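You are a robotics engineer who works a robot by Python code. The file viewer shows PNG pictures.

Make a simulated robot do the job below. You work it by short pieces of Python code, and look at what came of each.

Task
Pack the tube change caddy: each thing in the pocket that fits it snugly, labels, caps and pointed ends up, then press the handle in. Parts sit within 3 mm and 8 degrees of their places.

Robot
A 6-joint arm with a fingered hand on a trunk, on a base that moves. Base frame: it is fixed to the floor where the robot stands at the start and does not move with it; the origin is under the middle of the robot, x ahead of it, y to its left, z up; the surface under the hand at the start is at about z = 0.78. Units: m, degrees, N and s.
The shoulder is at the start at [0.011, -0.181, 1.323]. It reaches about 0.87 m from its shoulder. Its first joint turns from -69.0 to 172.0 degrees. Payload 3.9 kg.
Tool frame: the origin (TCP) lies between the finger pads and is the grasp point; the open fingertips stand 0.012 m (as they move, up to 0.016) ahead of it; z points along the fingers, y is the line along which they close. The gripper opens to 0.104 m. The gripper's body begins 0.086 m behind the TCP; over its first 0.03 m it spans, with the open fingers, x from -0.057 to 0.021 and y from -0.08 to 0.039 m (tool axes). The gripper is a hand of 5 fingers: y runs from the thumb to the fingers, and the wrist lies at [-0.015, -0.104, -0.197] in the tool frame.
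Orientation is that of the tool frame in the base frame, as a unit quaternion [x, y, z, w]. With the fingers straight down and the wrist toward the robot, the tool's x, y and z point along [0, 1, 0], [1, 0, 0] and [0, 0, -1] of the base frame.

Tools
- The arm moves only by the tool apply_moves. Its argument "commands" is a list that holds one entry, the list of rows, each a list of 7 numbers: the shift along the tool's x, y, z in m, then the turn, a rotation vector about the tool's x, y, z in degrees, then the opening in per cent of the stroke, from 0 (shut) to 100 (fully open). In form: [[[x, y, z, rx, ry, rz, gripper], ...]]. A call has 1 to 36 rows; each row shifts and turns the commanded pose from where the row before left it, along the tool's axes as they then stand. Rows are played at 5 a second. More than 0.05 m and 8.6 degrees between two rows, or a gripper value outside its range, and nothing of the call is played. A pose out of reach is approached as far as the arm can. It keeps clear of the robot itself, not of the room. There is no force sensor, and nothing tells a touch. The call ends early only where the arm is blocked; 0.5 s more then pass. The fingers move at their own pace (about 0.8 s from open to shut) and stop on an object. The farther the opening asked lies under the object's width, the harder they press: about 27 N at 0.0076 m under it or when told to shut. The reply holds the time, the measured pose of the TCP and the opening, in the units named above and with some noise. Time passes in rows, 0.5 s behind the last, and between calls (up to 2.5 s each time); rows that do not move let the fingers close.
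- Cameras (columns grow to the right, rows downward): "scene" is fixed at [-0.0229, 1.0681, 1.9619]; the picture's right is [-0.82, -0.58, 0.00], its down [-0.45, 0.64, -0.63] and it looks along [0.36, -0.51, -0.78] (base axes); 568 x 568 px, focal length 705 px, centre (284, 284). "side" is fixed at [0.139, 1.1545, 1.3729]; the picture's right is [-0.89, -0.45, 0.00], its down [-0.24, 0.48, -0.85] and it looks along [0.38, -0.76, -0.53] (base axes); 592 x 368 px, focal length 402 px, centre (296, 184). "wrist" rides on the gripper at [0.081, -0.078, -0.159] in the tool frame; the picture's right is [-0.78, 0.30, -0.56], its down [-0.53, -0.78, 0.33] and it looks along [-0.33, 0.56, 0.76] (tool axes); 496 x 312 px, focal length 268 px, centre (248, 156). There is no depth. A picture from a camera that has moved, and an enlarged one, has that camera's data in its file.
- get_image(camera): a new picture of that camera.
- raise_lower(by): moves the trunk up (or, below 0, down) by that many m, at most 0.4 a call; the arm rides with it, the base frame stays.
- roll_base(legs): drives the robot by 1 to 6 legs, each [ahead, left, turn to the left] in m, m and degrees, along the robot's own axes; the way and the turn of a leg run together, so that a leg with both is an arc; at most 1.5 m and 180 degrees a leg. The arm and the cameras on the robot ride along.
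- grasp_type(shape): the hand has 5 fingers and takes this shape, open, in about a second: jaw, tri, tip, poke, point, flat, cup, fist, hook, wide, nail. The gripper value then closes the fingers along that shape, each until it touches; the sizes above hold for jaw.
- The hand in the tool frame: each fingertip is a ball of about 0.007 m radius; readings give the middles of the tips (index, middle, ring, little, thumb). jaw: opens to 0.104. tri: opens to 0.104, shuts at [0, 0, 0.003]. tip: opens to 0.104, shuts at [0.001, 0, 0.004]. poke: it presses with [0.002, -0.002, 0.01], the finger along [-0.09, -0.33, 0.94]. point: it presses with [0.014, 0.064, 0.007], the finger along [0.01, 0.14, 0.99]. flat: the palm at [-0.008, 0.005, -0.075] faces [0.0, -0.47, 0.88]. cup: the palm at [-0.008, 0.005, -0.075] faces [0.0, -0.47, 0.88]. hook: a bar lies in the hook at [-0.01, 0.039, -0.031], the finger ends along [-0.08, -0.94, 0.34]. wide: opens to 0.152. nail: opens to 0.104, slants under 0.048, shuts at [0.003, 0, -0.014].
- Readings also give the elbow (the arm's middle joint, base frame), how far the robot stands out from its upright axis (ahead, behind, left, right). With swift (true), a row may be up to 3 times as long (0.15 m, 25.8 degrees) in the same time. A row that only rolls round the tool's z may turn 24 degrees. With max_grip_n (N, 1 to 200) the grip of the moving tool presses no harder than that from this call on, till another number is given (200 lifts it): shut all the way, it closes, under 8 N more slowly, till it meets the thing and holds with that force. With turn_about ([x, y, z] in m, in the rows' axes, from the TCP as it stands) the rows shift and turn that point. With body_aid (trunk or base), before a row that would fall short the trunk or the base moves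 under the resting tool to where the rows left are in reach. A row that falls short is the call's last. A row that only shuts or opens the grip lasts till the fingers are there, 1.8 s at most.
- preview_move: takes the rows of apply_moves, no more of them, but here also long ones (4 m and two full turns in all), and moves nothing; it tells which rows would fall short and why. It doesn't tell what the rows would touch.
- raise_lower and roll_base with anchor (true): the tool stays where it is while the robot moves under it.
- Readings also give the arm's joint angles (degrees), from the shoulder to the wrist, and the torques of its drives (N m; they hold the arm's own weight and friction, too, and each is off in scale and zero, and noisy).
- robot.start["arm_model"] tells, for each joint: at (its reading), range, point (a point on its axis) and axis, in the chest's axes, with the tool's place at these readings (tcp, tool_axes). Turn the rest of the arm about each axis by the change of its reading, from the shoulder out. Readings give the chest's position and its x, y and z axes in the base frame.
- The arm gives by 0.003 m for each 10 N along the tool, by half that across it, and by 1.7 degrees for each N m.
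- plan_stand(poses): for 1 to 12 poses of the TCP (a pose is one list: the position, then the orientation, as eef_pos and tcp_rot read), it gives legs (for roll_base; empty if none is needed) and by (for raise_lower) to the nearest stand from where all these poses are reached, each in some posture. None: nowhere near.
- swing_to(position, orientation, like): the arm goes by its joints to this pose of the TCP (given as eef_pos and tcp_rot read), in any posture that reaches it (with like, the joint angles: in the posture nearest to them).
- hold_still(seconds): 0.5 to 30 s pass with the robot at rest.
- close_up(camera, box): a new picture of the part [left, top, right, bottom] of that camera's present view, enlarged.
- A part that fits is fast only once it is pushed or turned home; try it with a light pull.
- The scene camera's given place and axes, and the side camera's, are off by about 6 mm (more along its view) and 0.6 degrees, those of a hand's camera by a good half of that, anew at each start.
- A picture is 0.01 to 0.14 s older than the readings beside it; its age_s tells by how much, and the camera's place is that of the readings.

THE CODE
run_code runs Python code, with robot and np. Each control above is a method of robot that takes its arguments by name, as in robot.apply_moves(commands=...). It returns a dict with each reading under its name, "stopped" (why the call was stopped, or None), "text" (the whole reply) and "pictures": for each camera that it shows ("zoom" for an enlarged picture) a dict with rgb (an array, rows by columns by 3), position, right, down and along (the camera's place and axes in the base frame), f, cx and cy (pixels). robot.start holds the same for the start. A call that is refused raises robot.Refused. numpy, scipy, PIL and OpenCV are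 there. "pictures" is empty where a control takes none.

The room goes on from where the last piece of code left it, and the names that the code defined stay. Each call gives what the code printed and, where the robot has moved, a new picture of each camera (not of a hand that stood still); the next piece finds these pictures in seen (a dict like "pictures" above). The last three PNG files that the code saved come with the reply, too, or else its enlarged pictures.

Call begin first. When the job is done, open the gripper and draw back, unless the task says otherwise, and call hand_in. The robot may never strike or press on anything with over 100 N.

Request:
begin()

```text
The code runs in /workdir/runs/start0.
time_s: 0.0
eef_pos: [0.3836, -0.2386, 0.9388]
tcp_rot: [0.707, 0.707, 0.001, 0.0]
gripper_width: 0.1037
shape: jaw
fingertips: [[0.0066, 0.058, 0.0024], [-0.0106, 0.0596, 0.0042], [-0.028, 0.0588, 0.001], [-0.043, 0.057, -0.0194], [0.0003, -0.059, 0.002]]
joint angles: [-5.0, 41.0, 0.0, 122.8, -149.8, 74.9, -158.4]
joint torques: [4.09, 9.72, 0.04, 4.15, 0.43, -0.53, 0.04]
elbow: [0.0181, -0.4012, 1.0716]
trunk travel left (down, up): [-0.425, 0.032]
robot x, y, heading: [-0.0003, -0.0011, 0.1]
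stands out: [0.46, 0.284, 0.284, 0.479]
chest position: [-0.0293, -0.0029, 1.3218]
chest axes: [[1.0, 0.0, -0.0034], [0.0, 1.0, 0.003], [0.0034, -0.003, 1.0]]
at 0 s; pictures: scene, wrist, side
```

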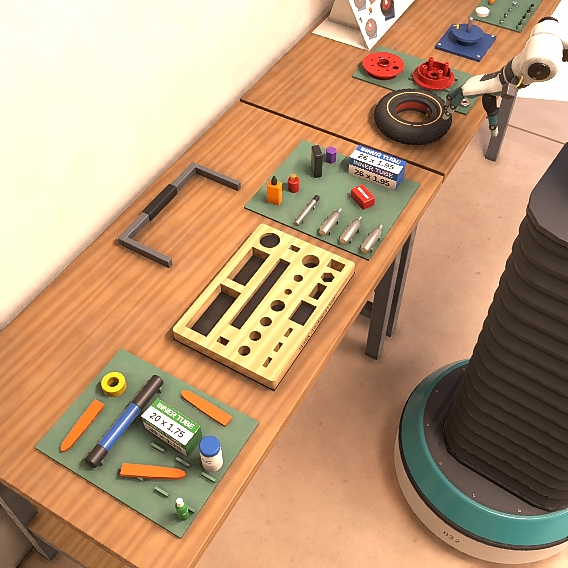

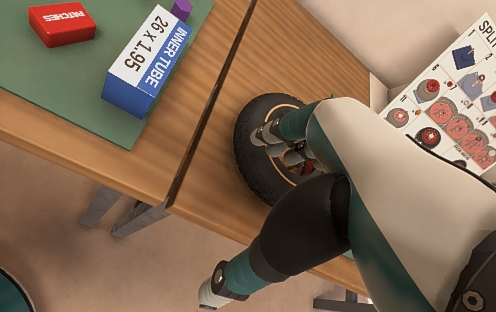

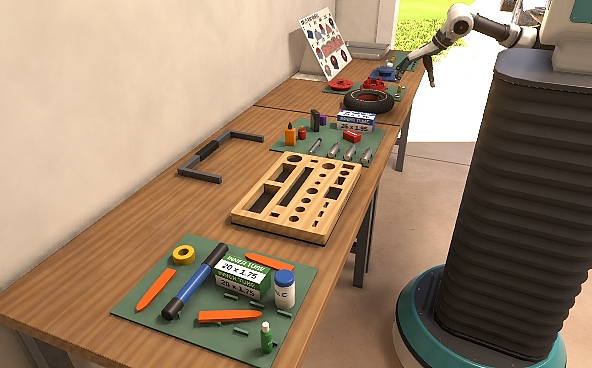

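```python
import json
print({k:(v if k!='pictures' else None) for k,v in robot.start.items() if k not in('text',)})
for k,v in robot.start['pictures'].items():
    print(k,{a:b for a,b in v.items() if a!='rgb'})
r=robot.close_up(camera='scene',box=[160,205,370,415])
r=robot.close_up(camera='scene',box=[230,110,430,310])
r=robot.close_up(camera='scene',box=[30,330,270,568])
print(r['text'])
```

```text
{'stopped': None, 'time_s': 0.0, 'eef_pos': [0.3836, -0.2386, 0.9388], 'tcp_rot': [0.707, 0.707, 0.001, 0.0], 'gripper_width': 0.1037, 'shape': 'jaw', 'fingertips': [[0.0066, 0.058, 0.0024], [-0.0106, 0.0596, 0.0042], [-0.028, 0.0588, 0.001], [-0.043, 0.057, -0.0194], [0.0003, -0.059, 0.002]], 'joint angles': [-5.0, 41.0, 0.0, 122.8, -149.8, 74.9, -158.4], 'joint torques': [4.09, 9.72, 0.04, 4.15, 0.43, -0.53, 0.04], 'elbow': [0.0181, -0.4012, 1.0716], 'trunk travel left (down, up)': [-0.425, 0.032], 'robot x, y, heading': [-0.0003, -0.0011, 0.1], 'stands out': [0.46, 0.284, 0.284, 0.479], 'chest position': [-0.0293, -0.0029, 1.3218], 'chest axes': [[1.0, 0.0, -0.0034], [0.0, 1.0, 0.003], [0.0034, -0.003, 1.0]], 'pictures': None, 'arm_model': {'at': [-5.0, 41.02, 0.0, 122.83, -149.85, 74.87, -158.41], 'range': [[-66.0, 170.0], [-23.0, 147.0], [0.0, 0.0], [2.0, 144.0], [-164.0, 164.0], [-115.0, 115.0], [-172.0, 172.0]], 'point': [[0.0401, -0.1076, 0.0014], [0.0401, -0.1773, 0.0016], [0.0335, -0.2427, -0.0728], [0.048, -0.3952, -0.2491], [0.1472, -0.3772, -0.237], [0.3089, -0.2463, -0.1824], [0.3422, -0.2465, -0.2262]], 'axis': [[0.0, -1.0, 0.003], [-0.9962, 0.0003, 0.0873], [0.0, 0.0, 0.0], [0.0573, -0.7525, 0.6561], [0.8728, 0.3568, 0.333], [-0.293, 0.9287, -0.2272], [0.6046, -0.0041, -0.7965]], 'slides': [False, False, False, False, False, False, False], 'tcp': [0.4141, -0.2323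, -0.3793], 'tool_axes': [[0.0001, 1.0, -0.005], [1.0, -0.0001, 0.0035], [0.0035, -0.005, -1.0]]}}
scene {'position': array([-0.0229,  1.0681,  1.9619]), 'right': array([-0.8168, -0.577 ,  0.    ]), 'down': array([-0.4496,  0.6364, -0.6268]), 'along': array([ 0.3616, -0.5119, -0.7792]), 'f': 704.8, 'cx': 284.0, 'cy': 284.0, 'age_s': 0.053}
wrist {'position': array([ 0.3066, -0.1565,  1.0973]), 'right': array([ 0.2961, -0.7766,  0.5561]), 'down': array([-0.776 , -0.535 , -0.3339]), 'along': array([ 0.5568, -0.3327, -0.7611]), 'f': 268.4, 'cx': 248.0, 'cy': 156.0, 'age_s': 0.041}
side {'position': array([0.139 , 1.1545, 1.3729]), 'right': array([-0.8943, -0.4475,  0.    ]), 'down': array([-0.2382,  0.4761, -0.8465]), 'along': array([ 0.3788, -0.7571, -0.5323]), 'f': 402.5, 'cx': 296.0, 'cy': 184.0, 'age_s': 0.053}
2.37 times; it has an f, cx and cy of its own
at 0 s; pictures: 002_zoom.png, 003_zoom.png, 004_zoom.png
```

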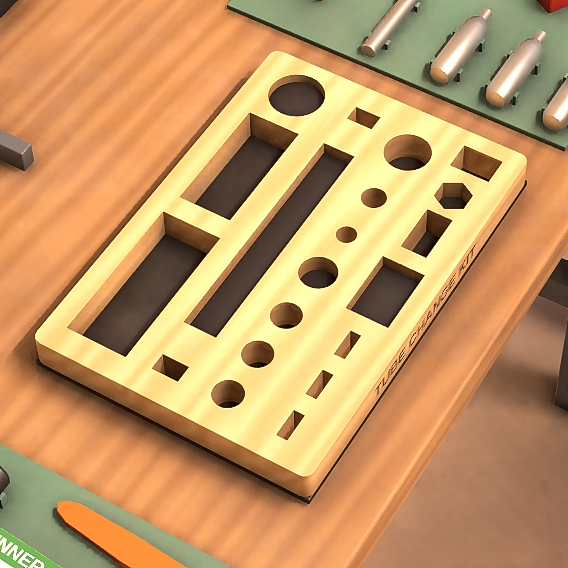

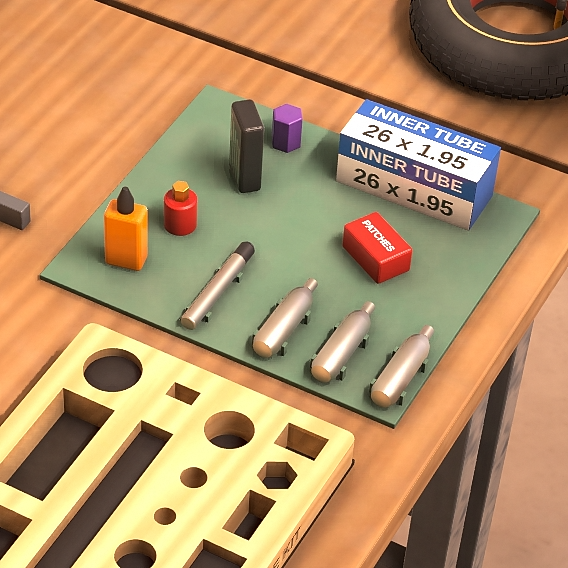

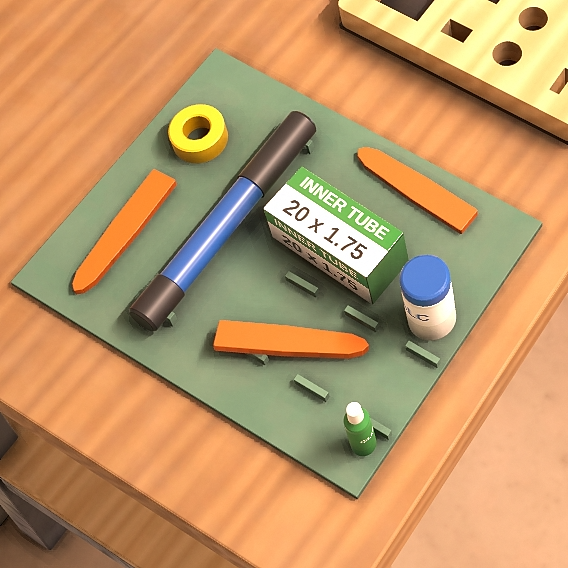

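```python
import time, os
from PIL import Image, ImageDraw
import cv2
from scipy.spatial.transform import Rotation as Rot
def ray(p,u,v):
    d=np.array(p['along'])+np.array(p['right'])*(u-p['cx'])/p['f']+np.array(p['down'])*(v-p['cy'])/p['f']
    return np.array(p['position']),d/np.linalg.norm(d)
def onz(p,u,v,z):
    o,d=ray(p,u,v); return o+d*(z-o[2])/d[2]
def proj(p,X):
    X=np.array(X,float)-np.array(p['position'])
    zz=X@np.array(p['along'])
    return np.stack([p['cx']+p['f']*(X@np.array(p['right']))/zz,p['cy']+p['f']*(X@np.array(p['down']))/zz],-1)
def tri(obs):
    A=np.zeros((3,3));b=np.zeros(3)
    for p,u,v in obs:
        o,d=ray(p,u,v);M=np.eye(3)-np.outer(d,d);A+=M;b+=M@o
    X=np.linalg.solve(A,b)
    return X,[np.round(proj(p,X)-[u,v],1) for p,u,v in obs]
S0=robot.start['pictures']['scene'];D0=robot.start['pictures']['side']
np.set_printoptions(precision=4,suppress=True)
for n,(u,v) in dict(a=(262,222),b=(355,262),c=(275,381),d=(173,329)).items(): print(n,onz(S0,u,v,0.81))
z1=robot.close_up(camera='side',box=[220,140,380,260])
z2=robot.close_up(camera='side',box=[260,95,400,180])
z3=robot.close_up(camera='side',box=[105,225,325,368])
print(os.listdir('.'))
```

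```text
a [0.6558 0.1933 0.81  ]
b [0.4219 0.1736 0.81  ]
c [0.3899 0.5132 0.81  ]
d [0.6261 0.5332 0.81  ]
['now.json', '.link', '.new', '.mark', '.shown', 'printed.txt', 'pics']
at 0 s; pictures: 005_zoom.png, 006_zoom.png, 007_zoom.png
```

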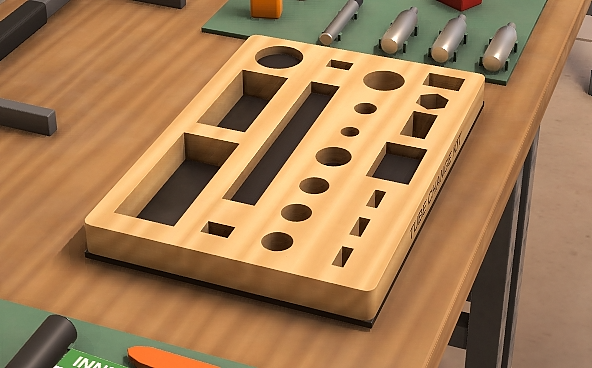

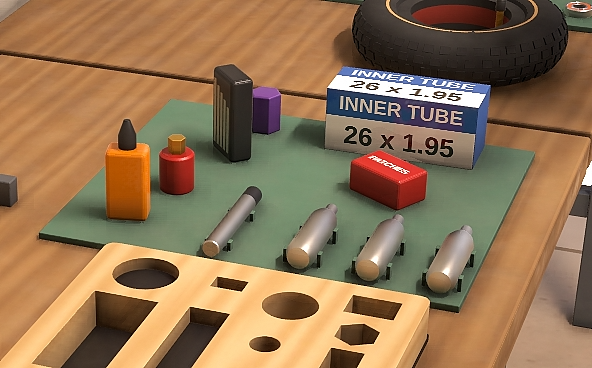

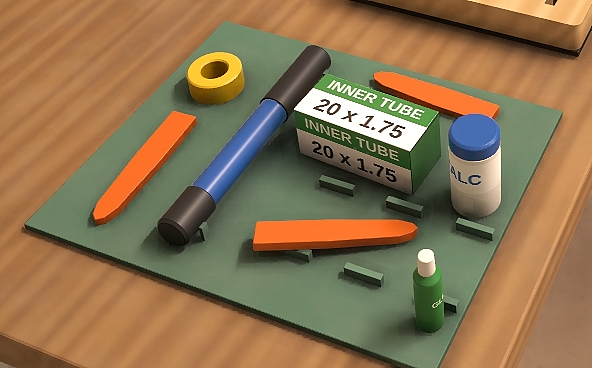

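```python
lib = r'''
import time,datetime,os,pickle
import numpy as np, cv2
from PIL import Image, ImageDraw
from scipy.spatial.transform import Rotation as Rot
from scipy.optimize import least_squares
np.set_printoptions(precision=4,suppress=True,linewidth=160)
CAM={'scene':(568,568,704.8,284,284),'side':(592,368,402.5,296,184),'wrist':(496,312,268.4,248,156)}
def mosaic(cam,box,k):
    W,H,f,cx,cy=CAM[cam]
    l,t,r_,b=box
    w=int(np.floor(W/k));h=int(np.floor(H/k))
    nx=max(1,int(np.ceil((r_-l-2)/(w-2))));ny=max(1,int(np.ceil((b-t-2)/(h-2))))
    OW,OH=int(round((r_-l)*k)),int(round((b-t)*k))
    acc=np.zeros((OH,OW,3),np.float32);wt=np.zeros((OH,OW),np.float32)
    F=f*k;CX=(cx-l)*k;CY=(cy-t)*k;ps=[];rs=[]
    for j in range(ny):
        for i in range(nx):
            x0=int(round(l+(r_-l-w)*(i/(nx-1) if nx>1 else .5)));y0=int(round(t+(b-t-h)*(j/(ny-1) if ny>1 else .5)))
            x0=min(max(x0,0),W-w);y0=min(max(y0,0),H-h)
            r=robot.close_up(camera=cam,box=[x0,y0,x0+w,y0+h]);p=r['pictures']['zoom'];ps.append(p);rs.append(r)
            s=F/p['f']
            M=np.array([[s,0,CX-s*p['cx']+0.5*s-0.5],[0,s,CY-s*p['cy']+0.5*s-0.5]])
            im=p['rgb'].astype(np.float32);m=np.ones(im.shape[:2],np.float32)
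            m[:1]=m[-1:]=0.01;m[:,:1]=m[:,-1:]=0.01
            mw=cv2.warpAffine(m,M,(OW,OH))
            acc+=cv2.warpAffine(im,M,(OW,OH),flags=cv2.INTER_CUBIC,borderMode=cv2.BORDER_REPLICATE)*mw[...,None];wt+=mw
    out=dict(rgb=np.clip(acc/np.maximum(wt,1e-6)[...,None],0,255).astype(np.uint8),f=F,cx=CX,cy=CY,cam=cam)
    for key in('position','right','down','along'): out[key]=np.mean([p[key] for p in ps],0)
    return out
def save(im,name):
    if isinstance(im,dict): im=im['rgb']
    Image.fromarray(im).save(name if name.endswith('.png') else name+'.png')
'''
exec(lib)
t=time.time()
r=robot.close_up(camera='scene',box=[200,220,294,314]);print(r['text'],r.keys());p=r['pictures']['zoom'];print(p['rgb'].shape,p['f'],p['cx'],p['cy'],time.time()-t)
r=robot.close_up(camera='side',box=[200,220,294,254]);print(r['text']);p=r['pictures']['zoom'];print(p['rgb'].shape,p['f'],p['cx'],p['cy'],time.time()-t)
r=robot.close_up(camera='wrist',box=[200,120,294,254]);print(r['text']);p=r['pictures']['zoom'];print(p['rgb'].shape,p['f'],p['cx'],p['cy'],p['position'],time.time()-t)
r=robot.close_up(camera='wrist',box=[200,120,294,254]);print(r['text']);p=r['pictures']['zoom'];print(p['rgb'].shape,p['f'],p['cx'],p['cy'],p['position'],time.time()-t)
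print(open('now.json').read()[:600])
```

```text
6.04 times; it has an f, cx and cy of its own dict_keys(['stopped', 'text', '6.04 times; it has an f, cx and cy of its own', 'pictures'])
(568, 568, 3) 4258.6 507.6 386.7 0.668677568435669
6.30 times; it has an f, cx and cy of its own
(368, 592, 3) 2535.0 604.6 -149.8 1.0830302238464355
2.33 times; it has an f, cx and cy of its own
(312, 496, 3) 624.9 250.3 83.8 [ 0.3066 -0.1565  1.0973] 1.493710994720459
2.33 times; it has an f, cx and cy of its own
(312, 496, 3) 624.9 250.3 83.8 [ 0.3066 -0.1565  1.0973] 1.799804925918579
{"scene": "pics/001_scene", "wrist": "pics/001_wrist", "side": "pics/001_side"}
at 0 s; pictures: 009_zoom.png, 010_zoom.png, 011_zoom.png
```

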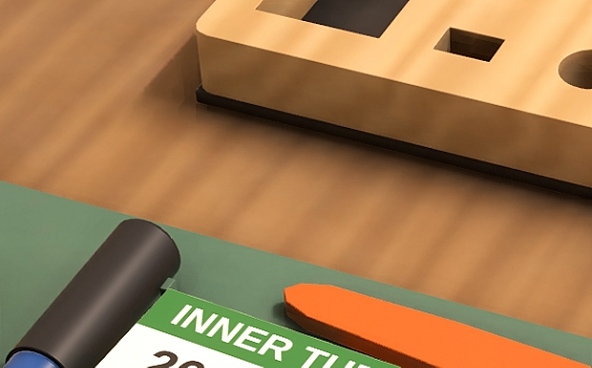

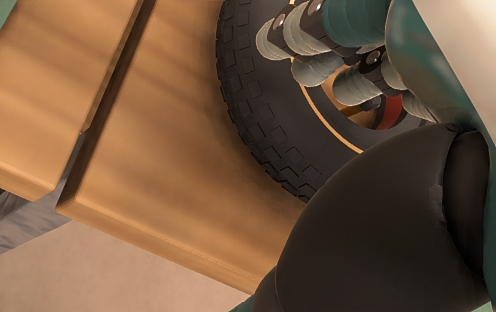

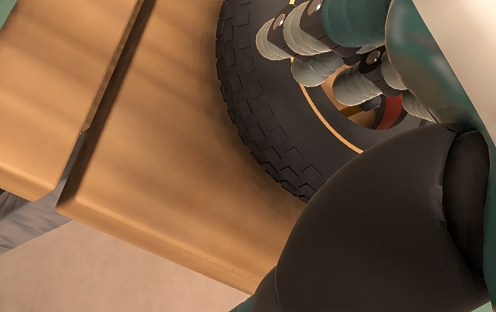

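```python
t=time.time()
MS0=mosaic('scene',[25,125,435,550],6)
MD0=mosaic('side',[105,100,395,368],6)
print(time.time()-t)
pickle.dump((MS0,MD0),open('m0.pkl','wb'))
def rect(p,z,x0,x1,y0,y1,s=0.0005):
    # top view: columns run along -y, rows along -x
    ys=np.arange(y1,y0,-s)-s/2;xs=np.arange(x1,x0,-s)-s/2
    Y,X=np.meshgrid(ys,xs);uv=proj(p,np.stack([X,Y,np.full_like(X,z)],-1))-0.5
    return cv2.remap(p['rgb'],uv[...,0].astype(np.float32),uv[...,1].astype(np.float32),cv2.INTER_CUBIC)
save(MS0,'ms0');save(MD0,'md0')
a=rect(MS0,0.82,0.33,0.85,-0.15,0.95,0.0008);b=rect(MD0,0.82,0.33,0.85,-0.15,0.95,0.0008)
save(np.vstack([a,b]),'top')
```

```text
181.34079265594482
at 0 s; pictures: md0.png, top.png
```

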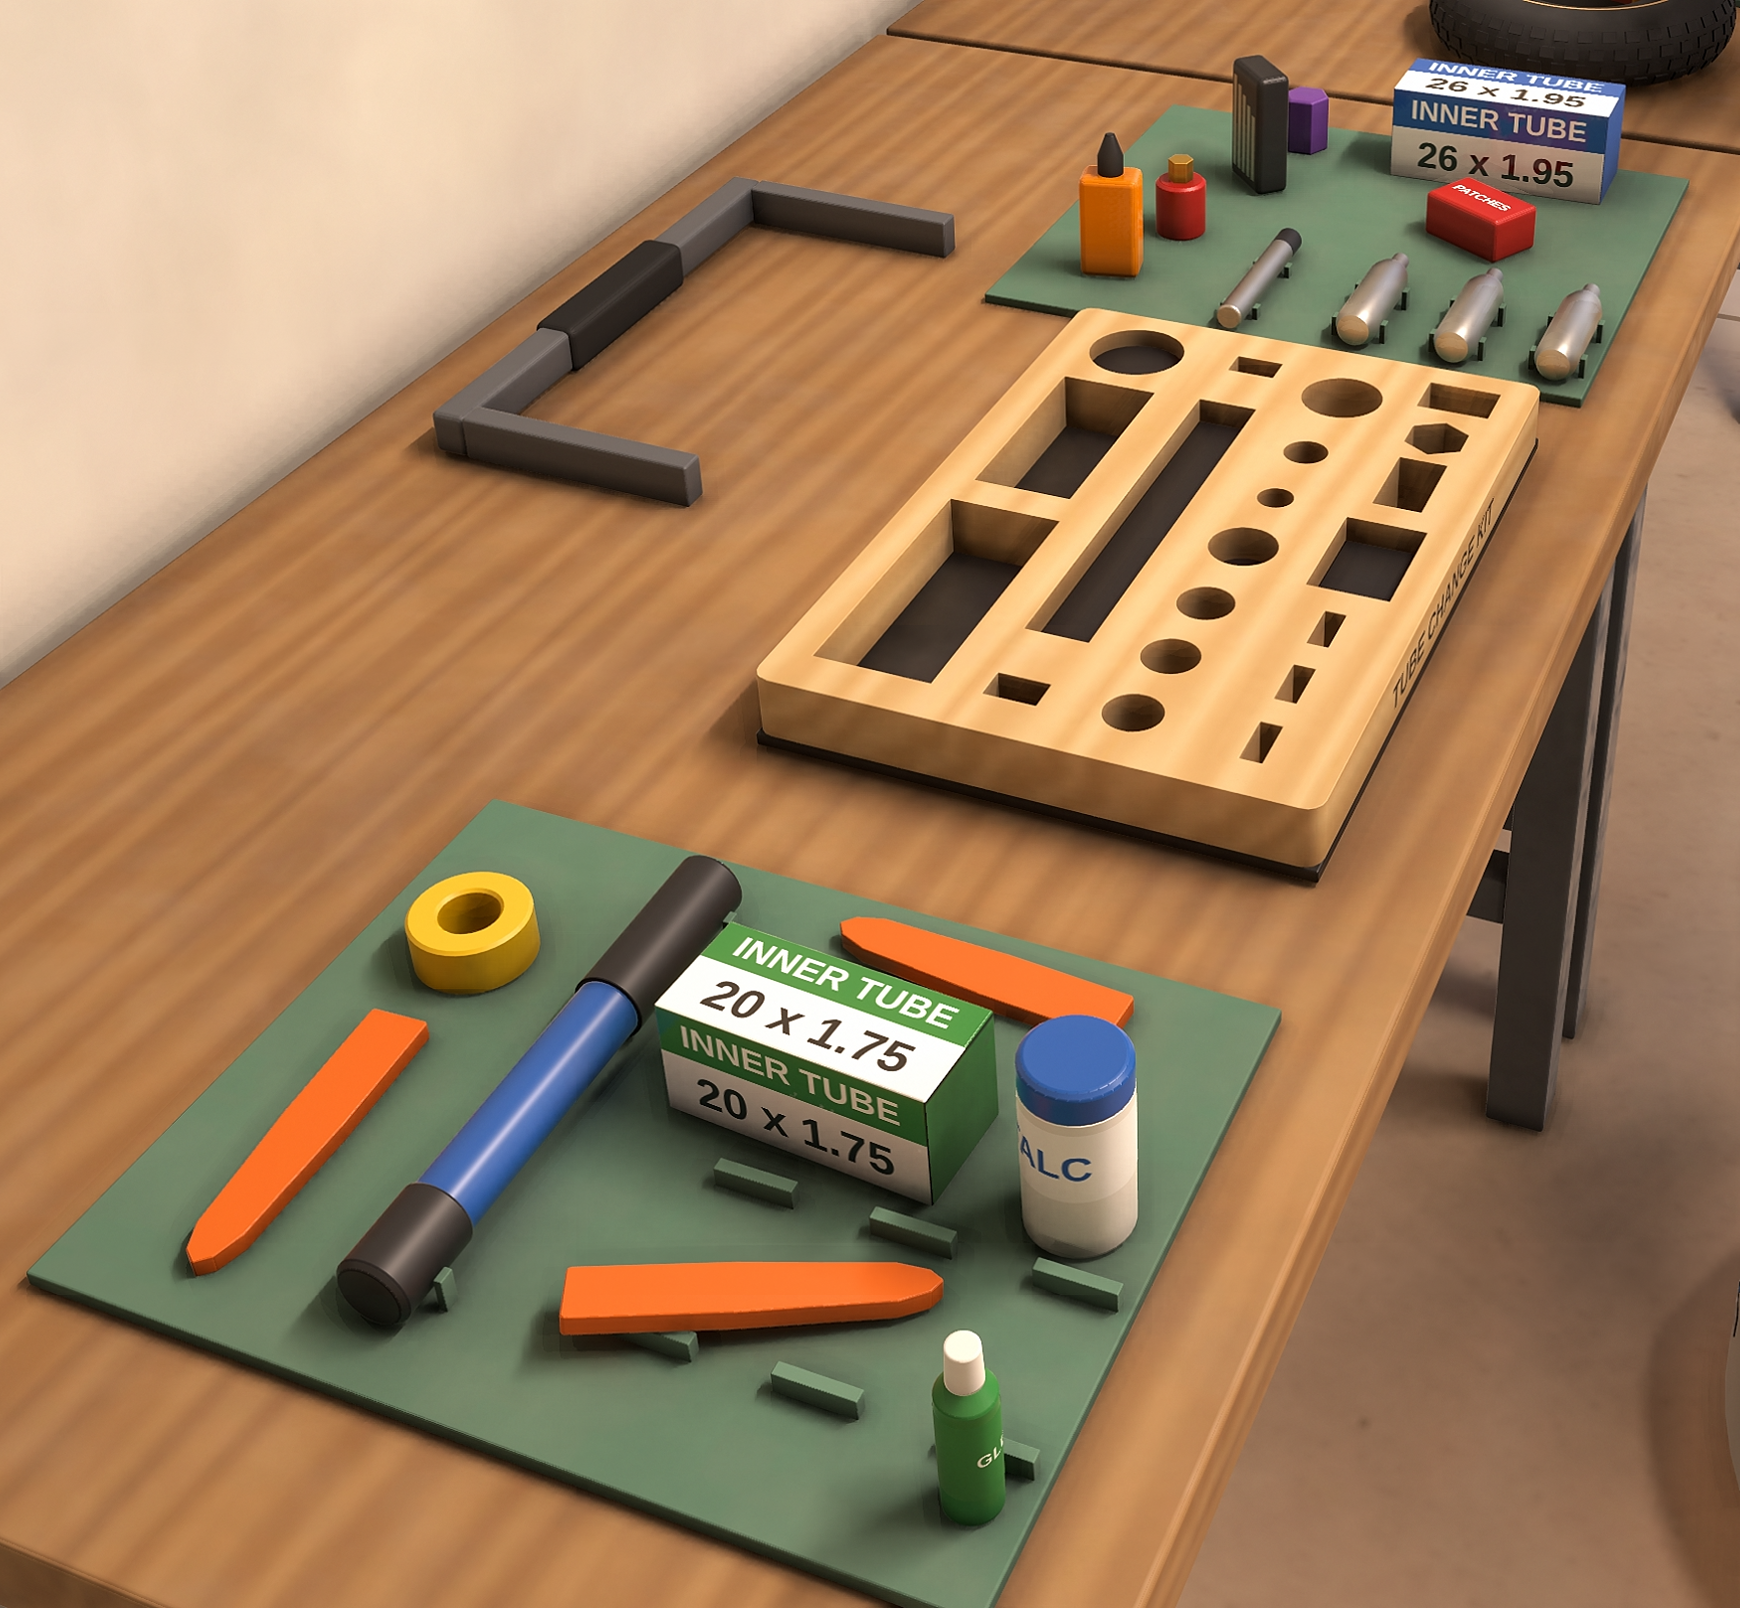

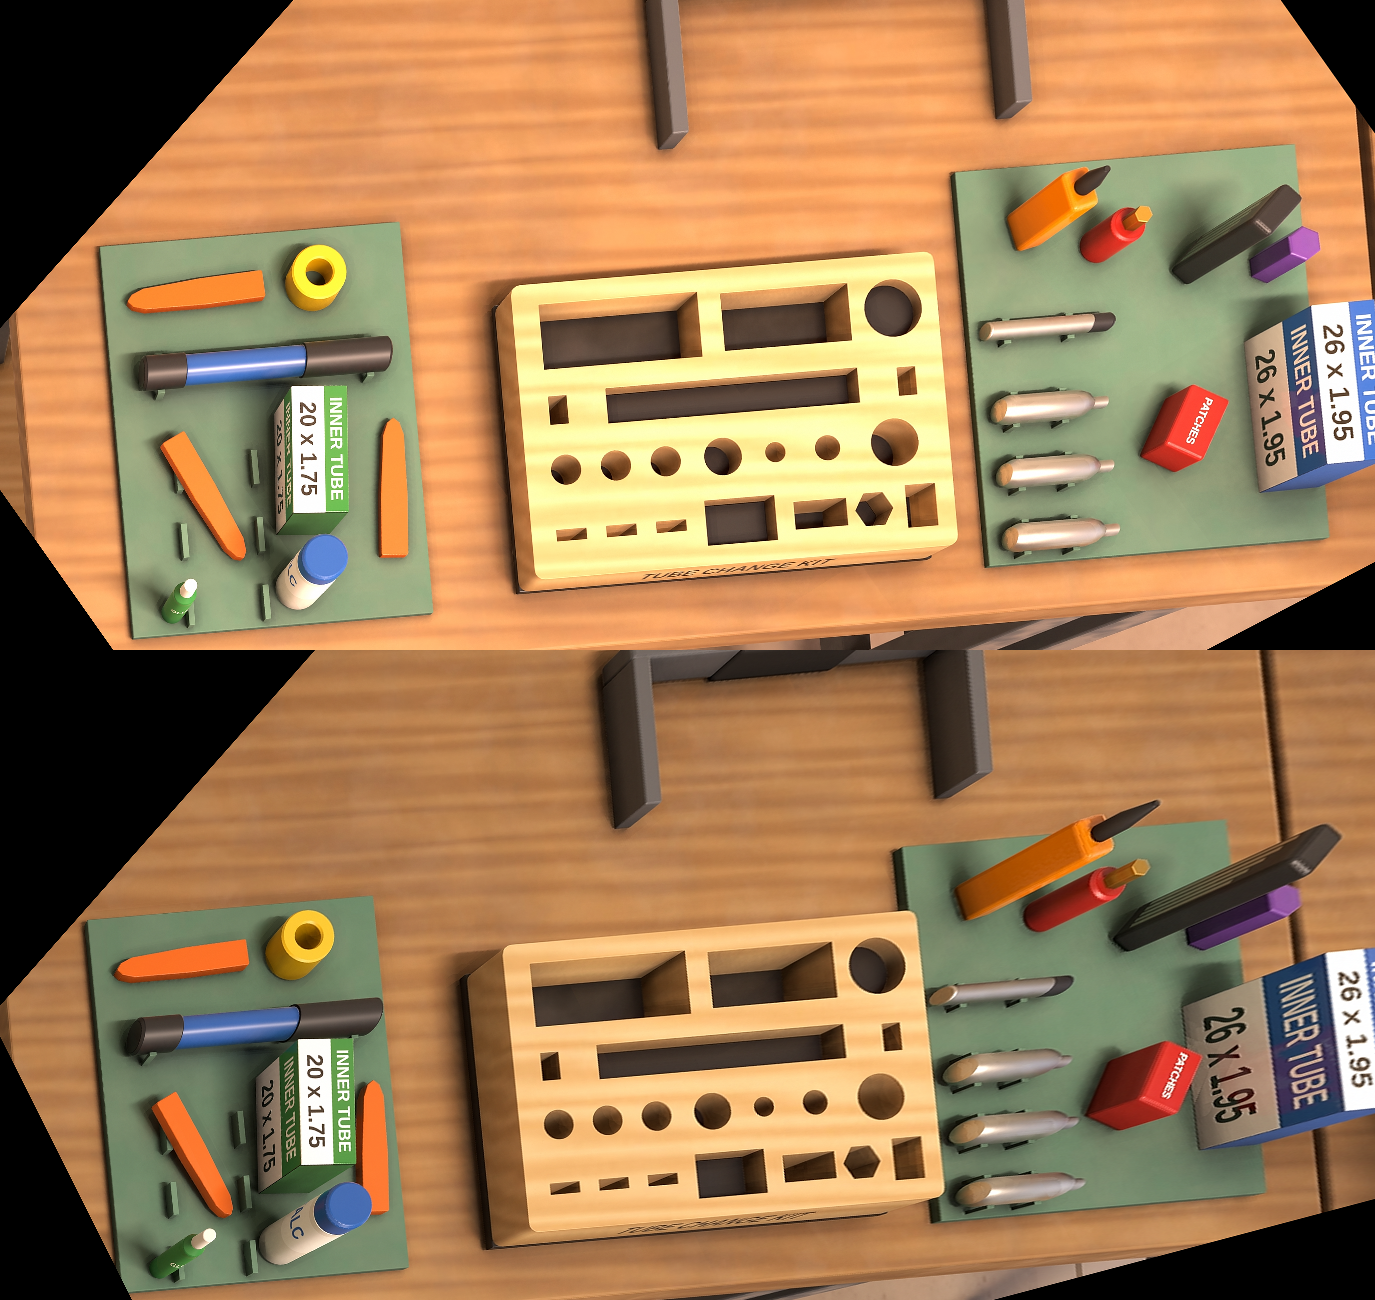

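```python
lib2=r'''
AM=robot.start['arm_model']
JA=np.array(AM['at']);JR=np.array(AM['range']);JP=np.array(AM['point']);JX=np.array(AM['axis'])
T0=np.eye(4);T0[:3,3]=AM['tcp'];T0[:3,:3]=Rot.from_matrix(np.array(AM['tool_axes']).T).as_matrix()
ACT=[0,1,3,4,5,6]
def rodr(a,th):
    K=np.array([[0,-a[2],a[1]],[a[2],0,-a[0]],[-a[1],a[0],0]]);return np.eye(3)+np.sin(th)*K+(1-np.cos(th))*K@K
JXn=JX/np.maximum(np.linalg.norm(JX,axis=1,keepdims=True),1e-9)
def fkc(q,full=False):
    R=np.eye(3);t=np.zeros(3);pts=[];axs=[]
    for i in ACT:
        pts.append(R@JP[i]+t);axs.append(R@JXn[i])
        Ri=rodr(JXn[i],np.radians(q[i]-JA[i]));ti=JP[i]-Ri@JP[i]
        t=R@ti+t;R=R@Ri
    T=np.eye(4);T[:3,:3]=R@T0[:3,:3];T[:3,3]=R@T0[:3,3]+t
    return (T,np.array(pts),np.array(axs)) if full else T
def mkT(p,R):
    T=np.eye(4);T[:3,:3]=R;T[:3,3]=p;return T
def chestT(r): return mkT(r['chest position'],Rot.from_matrix(np.array(r['chest axes']).T).as_matrix())
def poseT(r): return mkT(r['eef_pos'],Rot.from_quat(r['tcp_rot']).as_matrix())
def ik(T,C,q0,it=60):
    G=np.linalg.inv(C)@T;q=np.array(q0,float)
    for k in range(it):
        F,P,A=fkc(q,True)
        e=np.r_[G[:3,3]-F[:3,3],0.2*Rot.from_matrix(G[:3,:3]@F[:3,:3].T).as_rotvec()]
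        if np.linalg.norm(e)<2e-5:break
        J=np.vstack([np.cross(A,F[:3,3]-P).T,0.2*A.T])
        dq=np.degrees(J.T@np.linalg.solve(J@J.T+1e-4*np.eye(6),e));m=np.abs(dq).max()
        if m>20:dq*=20/m
        q[ACT]=np.clip(q[ACT]+dq,JR[ACT,0],JR[ACT,1])
    return q,np.linalg.norm(e)
def margin(q): return np.min(np.minimum(q[ACT]-JR[ACT,0],JR[ACT,1]-q[ACT]))
def allik(T,C,n=24,seed=0):
    rs=np.random.RandomState(seed);S=[]
    for i in range(n):
        q0=JR[:,0]+(JR[:,1]-JR[:,0])*rs.uniform(.1,.9,7);q0[0]=rs.uniform(-20,70);q0[1]=rs.uniform(0,70)
        q,e=ik(T,C,q0)
        if e<1e-3 and not any(np.abs(q-s).max()<2 for s in S):S.append(q)
    return sorted(S,key=lambda q:-margin(q))
RD=np.array([[0,1,0],[1,0,0],[0,0,-1.]]).T
def Rz(a): return rodr(np.array([0,0,1.]),np.radians(a))
def Ry(a): return rodr(np.array([0,1.,0]),np.radians(a))
def Rx(a): return rodr(np.array([1.,0,0]),np.radians(a))
def down(yaw=0,ty=0,tx=0): return Rz(yaw)@RD@Ry(ty)@Rx(tx)
'''
exec(lib2)
C=chestT(robot.start);print(C@fkc(robot.start['joint angles']),poseT(robot.start))
# reach study, relative to the robot: point at (x,y), z=0.85
for dz in(0,-0.15):
  Cc=C.copy();Cc[2,3]+=dz
  for (x,y) in[(0.5,-0.4),(0.5,-0.18),(0.5,0.1)]:
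    print('dz',dz,'xy',x,y)
    for yaw in range(-135,181,45):
        S=allik(mkT([x,y,0.85],down(yaw)),Cc,10)
        print('  ',yaw,[ (np.round(q[ACT]).astype(int).tolist()) for q in S])
save(MS0['rgb'][:1500,500:],'ms0a');save(MS0['rgb'][1100:,:1600],'ms0b')
```

```text
[[ 0.0004  1.     -0.0011  0.3833]
 [ 1.     -0.0004 -0.001  -0.2339]
 [-0.001  -0.0011 -1.      0.9402]
 [ 0.      0.      0.      1.    ]] [[-0.      1.      0.0014  0.3836]
 [ 1.     -0.      0.0014 -0.2386]
 [ 0.0014  0.0014 -1.      0.9388]
 [ 0.      0.      0.      1.    ]]
dz 0 xy 0.5 -0.4
   -135 [[51, 7, 22, -24, -97, 131], [48, 18, 35, 160, 103, -62]]
   -90 [[27, 8, 62, -30, -87, 88], [26, 21, 73, 163, 94, -101]]
   -45 [[14, 14, 82, -12, -69, 47]]
   0 [[11, 27, 86, 28, -60, -2]]
   45 [[27, 37, 43, -109, 69, 97], [24, 32, 69, 61, -75, -59]]
   90 []
   135 []
   180 []
dz 0 xy 0.5 -0.18
   -135 [[47, -13, 30, -30, -108, 146]]
   -90 [[25, -8, 79, 135, 102, -98], [27, -17, 59, -52, -93, 99]]
   -45 [[12, -1, 96, 153, 81, -137], [13, -17, 81, -45, -70, 51]]
   0 [[10, -8, 94, -8, -67, -1]]
   45 [[17, 18, 75, -133, 69, 126], [16, 5, 91, 30, -80, -43]]
   90 [[33, 16, 49, -130, 91, 78], [32, 7, 69, 44, -100, -85]]
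   135 [[54, 1, 28, 27, -108, -133]]
   180 []
dz 0 xy 0.5 0.1
   -135 []
   -90 []
   -45 []
   0 []
   45 []
   90 [[37, -13, 45, -153, 78, 93]]
   135 []
   180 []
dz -0.15 xy 0.5 -0.4
   -135 []
   -90 [[33, 10, 81, -30, -108, 74]]
   -45 [[21, 19, 100, -6, -94, 40], [21, 42, 98, -164, 92, -136]]
   0 [[15, 38, 105, 35, -80, 9]]
   45 [[28, 47, 64, -107, 82, 117], [26, 43, 89, 68, -87, -41], [-60, 128, 83, 26, 32, 64]]
   90 [[52, 38, 33, -125, 109, 65]]
   135 []
   180 []
dz -0.15 xy 0.5 -0.18
   -135 []
   -90 [[33, -21, 77, -58, -109, 81]]
   -45 [[21, -2, 113, 152, 104, -149], [22, -22, 98, -47, -90, 35]]
   0 [[20, -11, 111, -10, -93, -4]]
   45 [[25, 24, 92, -131, 89, 142], [24, 6, 108, 32, -102, -31]]
   90 [[38, 19, 69, -125, 108, 95]]
   135 []
   180 []
dz -0.15 xy 0.5 0.1
   -135 []
   -90 []
   -45 []
   0 []
   45 []
   90 [[40, -16, 68, -155, 101, 106]]
   135 [[61, -16, 28, -155, 108, 64]]
   180 []
at 0 s; pictures: ms0a.png, ms0b.png
```

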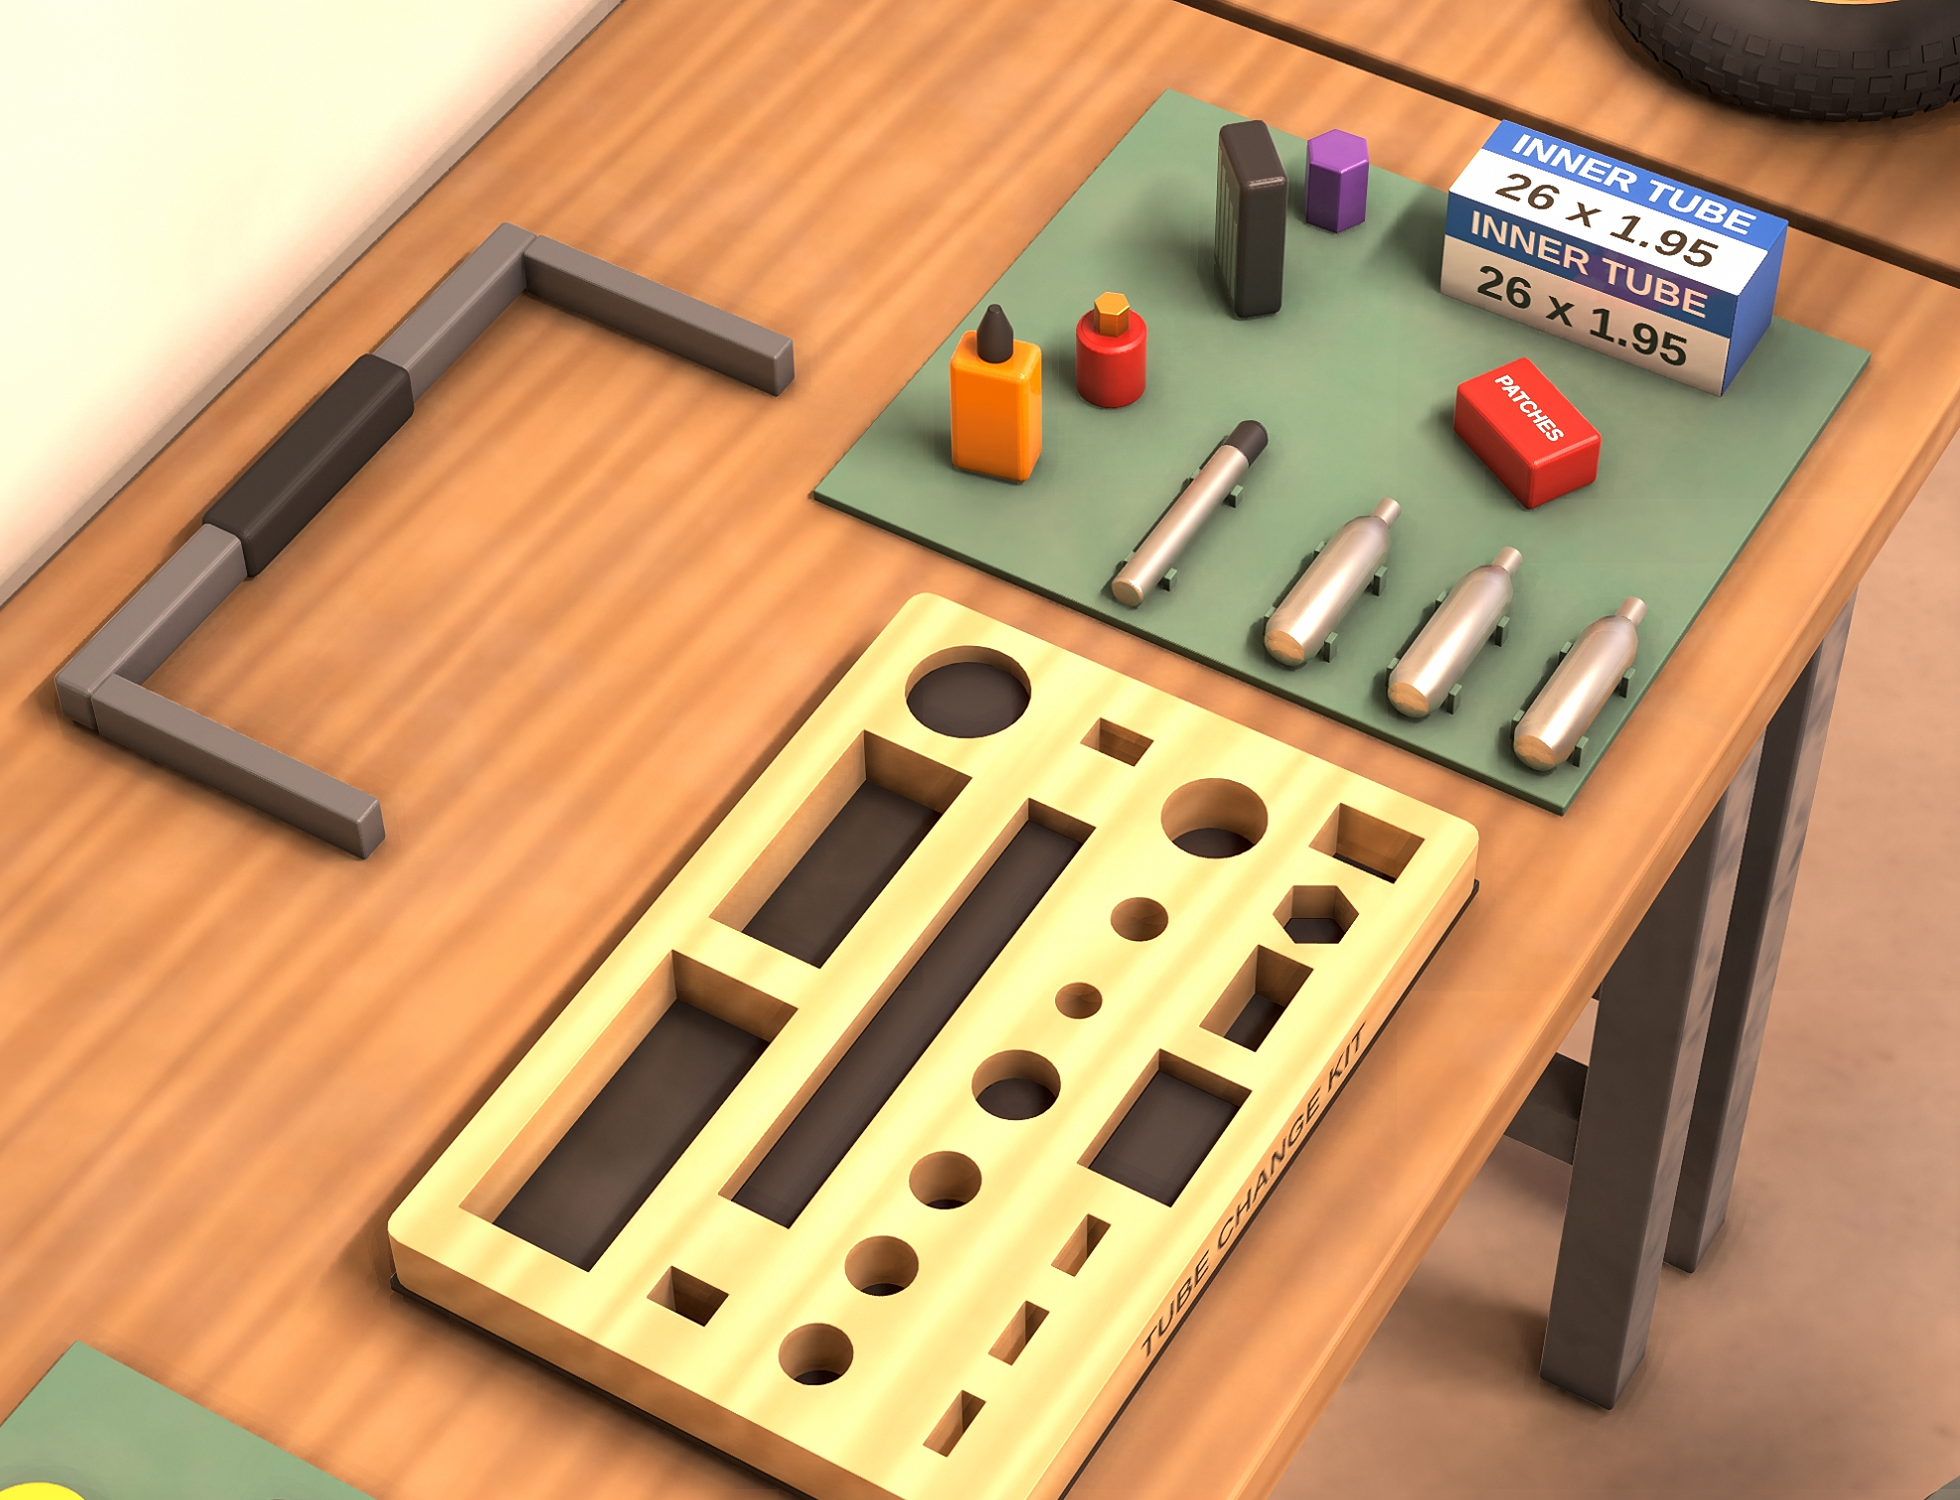

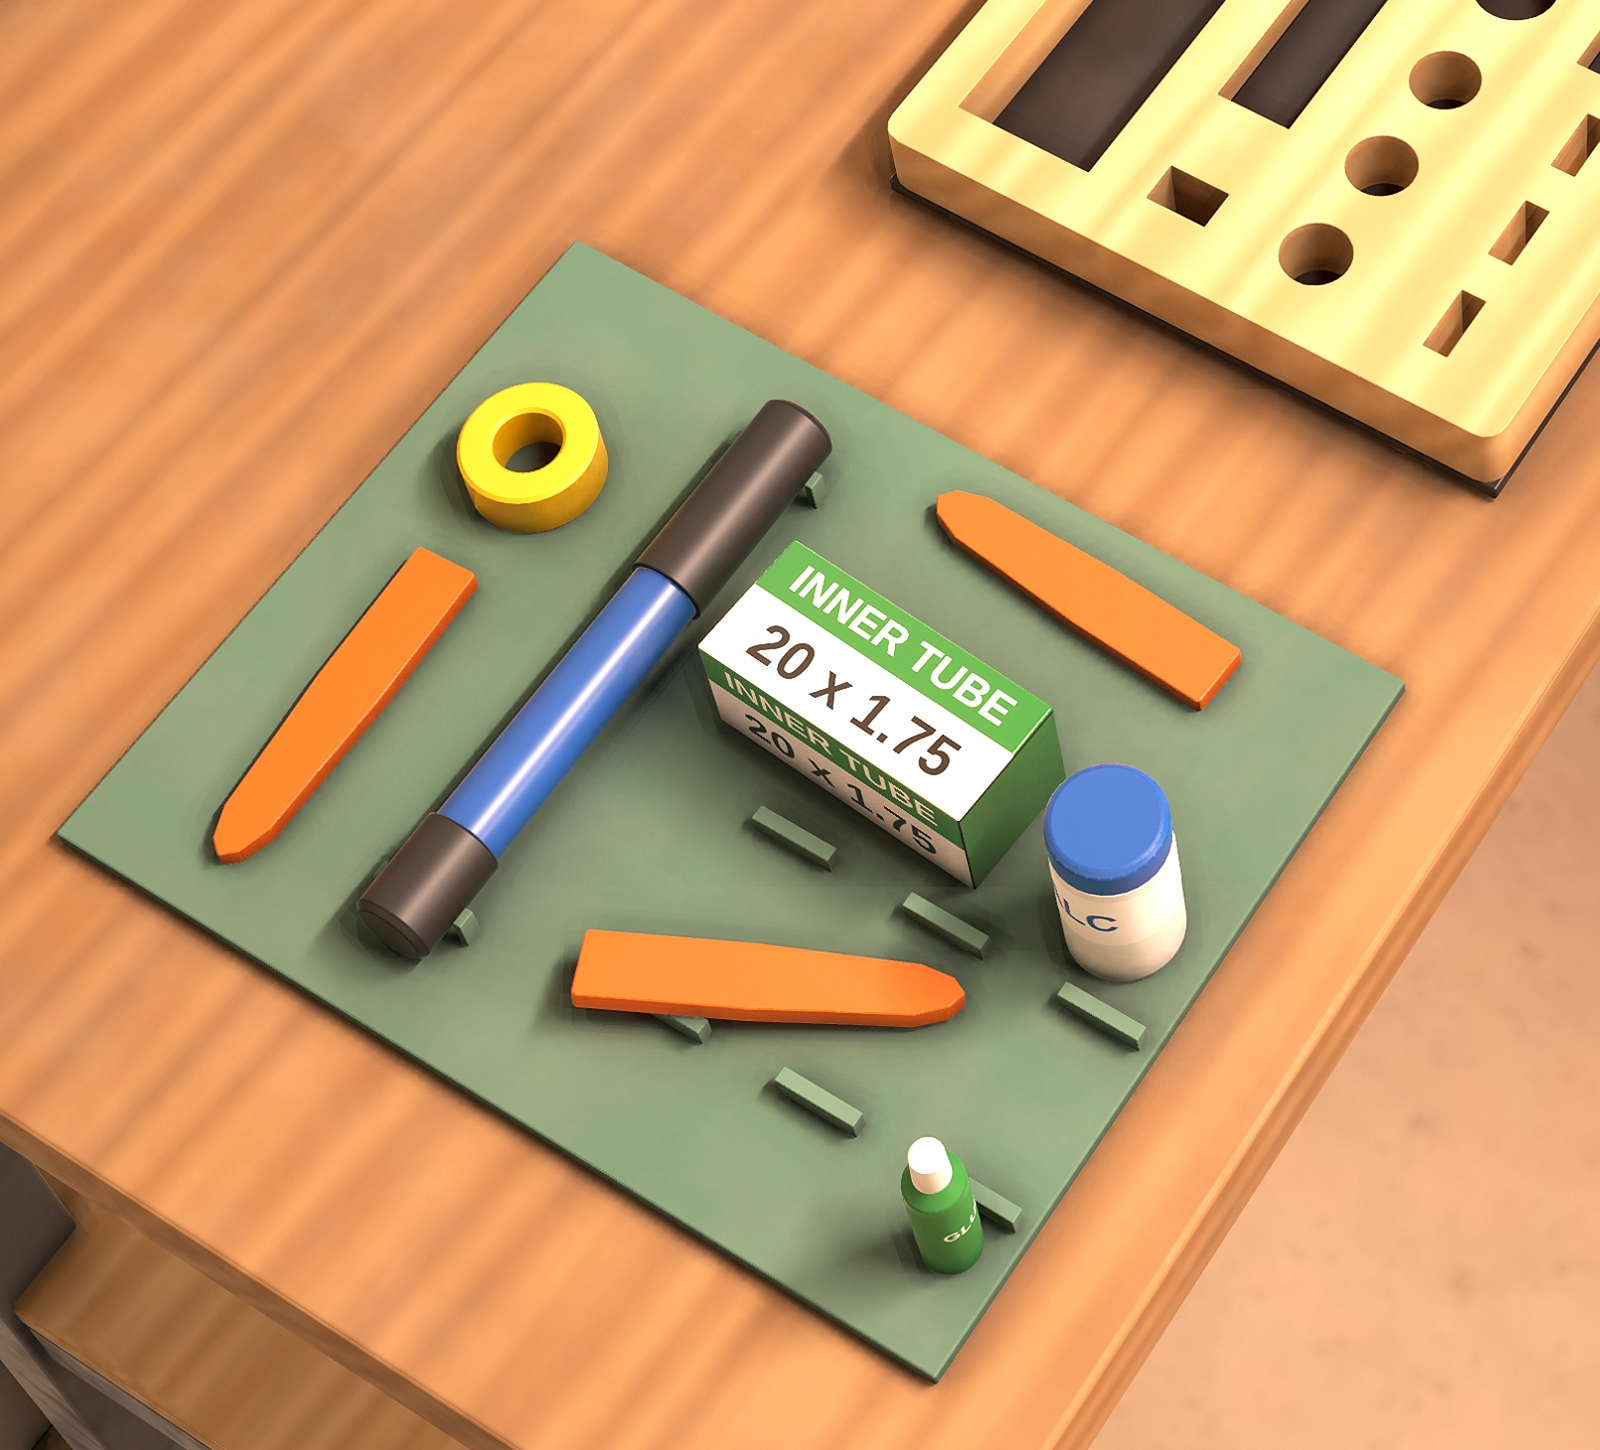

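```python
lib3=r'''
ST={'r':robot.start,'g':100.0}
def upd(r):
    if 'eef_pos' in r: ST['r']=r
    if r.get('stopped'): print('STOPPED:',r['stopped'])
    return r
def cur(): return poseT(ST['r'])
def info(r=None):
    r=r or ST['r']
    print('t',r['time_s'],'p',r['eef_pos'],'q',r['tcp_rot'],'w',r['gripper_width'],'J',r['joint angles'],'base',r['robot x, y, heading'],'chest',r['chest position'])
def rows_between(A,B,g,step=0.03,ang=7.0,nmin=1):
    d=B[:3,3]-A[:3,3];rv=Rot.from_matrix(A[:3,:3].T@B[:3,:3]).as_rotvec()
    n=max(nmin,int(np.ceil(np.linalg.norm(d)/step-1e-9)),int(np.ceil(np.degrees(np.linalg.norm(rv))/ang-1e-9)))
    rows=[];R=A[:3,:3].copy();dR=Rot.from_rotvec(rv/n).as_matrix()
    for i in range(n):
        rows.append([*map(float,R.T@d/n),*map(float,np.degrees(rv/n)),float(g)]);R=R@dR
    return rows
def play(rows,**kw):
    r=None
    for i in range(0,len(rows),36):
        r=upd(robot.apply_moves(commands=[rows[i:i+36]],**kw))
        if r.get('stopped'): break
    return r
def perr(T,A=None):
    A=cur() if A is None else A
    return (T[:3,3]-A[:3,3])*1000,np.degrees(Rot.from_matrix(T[:3,:3]@A[:3,:3].T).as_rotvec())
'''
exec(lib3)
P=[]
for i in range(6):
    r=upd(robot.hold_still(seconds=0.5));P.append(r['eef_pos']+r['tcp_rot']+r['robot x, y, heading']+[r['gripper_width']]+r['chest position'])
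print(np.array(P))
A=cur();B=A.copy();B[2,3]+=0.07
r=play(rows_between(A,B,100));print(r['text'])
r=upd(robot.roll_base(legs=[[-0.045,0.6,0],[0,0,4.4]]));print(r['text'])
```

```text
[[ 0.3837 -0.2385  0.9386  0.707   0.707   0.001   0.     -0.0003 -0.0011  0.1     0.1037 -0.0294 -0.0029  1.3218]
 [ 0.3836 -0.2384  0.9386  0.707   0.707   0.001   0.     -0.0003 -0.0011  0.1     0.1037 -0.0294 -0.0029  1.3218]
 [ 0.3836 -0.2384  0.9386  0.707   0.707   0.001   0.     -0.0003 -0.0011  0.1     0.1037 -0.0294 -0.0029  1.3218]
 [ 0.3836 -0.2384  0.9386  0.707   0.707   0.001   0.     -0.0003 -0.0011  0.1     0.1037 -0.0294 -0.0029  1.3218]
 [ 0.3836 -0.2384  0.9386  0.707   0.707   0.001   0.     -0.0003 -0.0011  0.1     0.1037 -0.0294 -0.0029  1.3218]
 [ 0.3836 -0.2384  0.9386  0.707   0.707   0.001   0.     -0.0003 -0.0011  0.1     0.1037 -0.0294 -0.0029  1.3218]]
time_s: 4.6
eef_pos: [0.3839, -0.2368, 1.0094]
tcp_rot: [0.707, 0.707, 0.001, 0.0]
gripper_width: 0.1037
shape: jaw
fingertips: [[0.0066, 0.058, 0.0024], [-0.0106, 0.0596, 0.0042], [-0.028, 0.0588, 0.001], [-0.043, 0.057, -0.0194], [0.0003, -0.059, 0.002]]
joint angles: [3.2, 47.5, 0.0, 128.5, -142.2, 84.9, -152.6]
joint torques: [5.27, 10.17, 0.29, 2.72, 0.23, -0.44, -0.03]
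elbow: [0.053, -0.4244, 1.1015]
joints allow a turn about the tool's z of: [20.0, -10.0]
trunk travel left (down, up): [-0.425, 0.032]
robot x, y, heading: [-0.0003, -0.0011, 0.1]
stands out: [0.46, 0.284, 0.284, 0.509]
chest position: [-0.0292, -0.0031, 1.3218]
chest axes: [[1.0, 0.0, -0.0036], [0.0, 1.0, 0.0032], [0.0036, -0.0032, 1.0]]
time_s: 9.0
eef_pos: [0.357, 0.3926, 1.0104]
tcp_rot: [0.675, 0.738, 0.0, -0.001]
gripper_width: 0.1037
shape: jaw
fingertips: [[0.0066, 0.058, 0.0024], [-0.0106, 0.0596, 0.0042], [-0.028, 0.0588, 0.001], [-0.043, 0.057, -0.0194], [0.0003, -0.059, 0.002]]
joint angles: [3.2, 47.5, 0.0, 128.4, -142.2, 84.9, -152.6]
joint torques: [4.9, 10.75, 0.22, 2.84, 0.23, -0.47, 0.03]
elbow: [0.0401, 0.1769, 1.1002]
trunk travel left (down, up): [-0.425, 0.032]
robot x, y, heading: [-0.0449, 0.5951, 4.6]
stands out: [0.46, 0.285, 0.284, 0.509]
chest position: [-0.0766, 0.5876, 1.3218]
chest axes: [[0.9961, 0.088, -0.0034], [-0.088, 0.9961, 0.0033], [0.0037, -0.003, 1.0]]
at 9 s; pictures: scene, wrist, side
```

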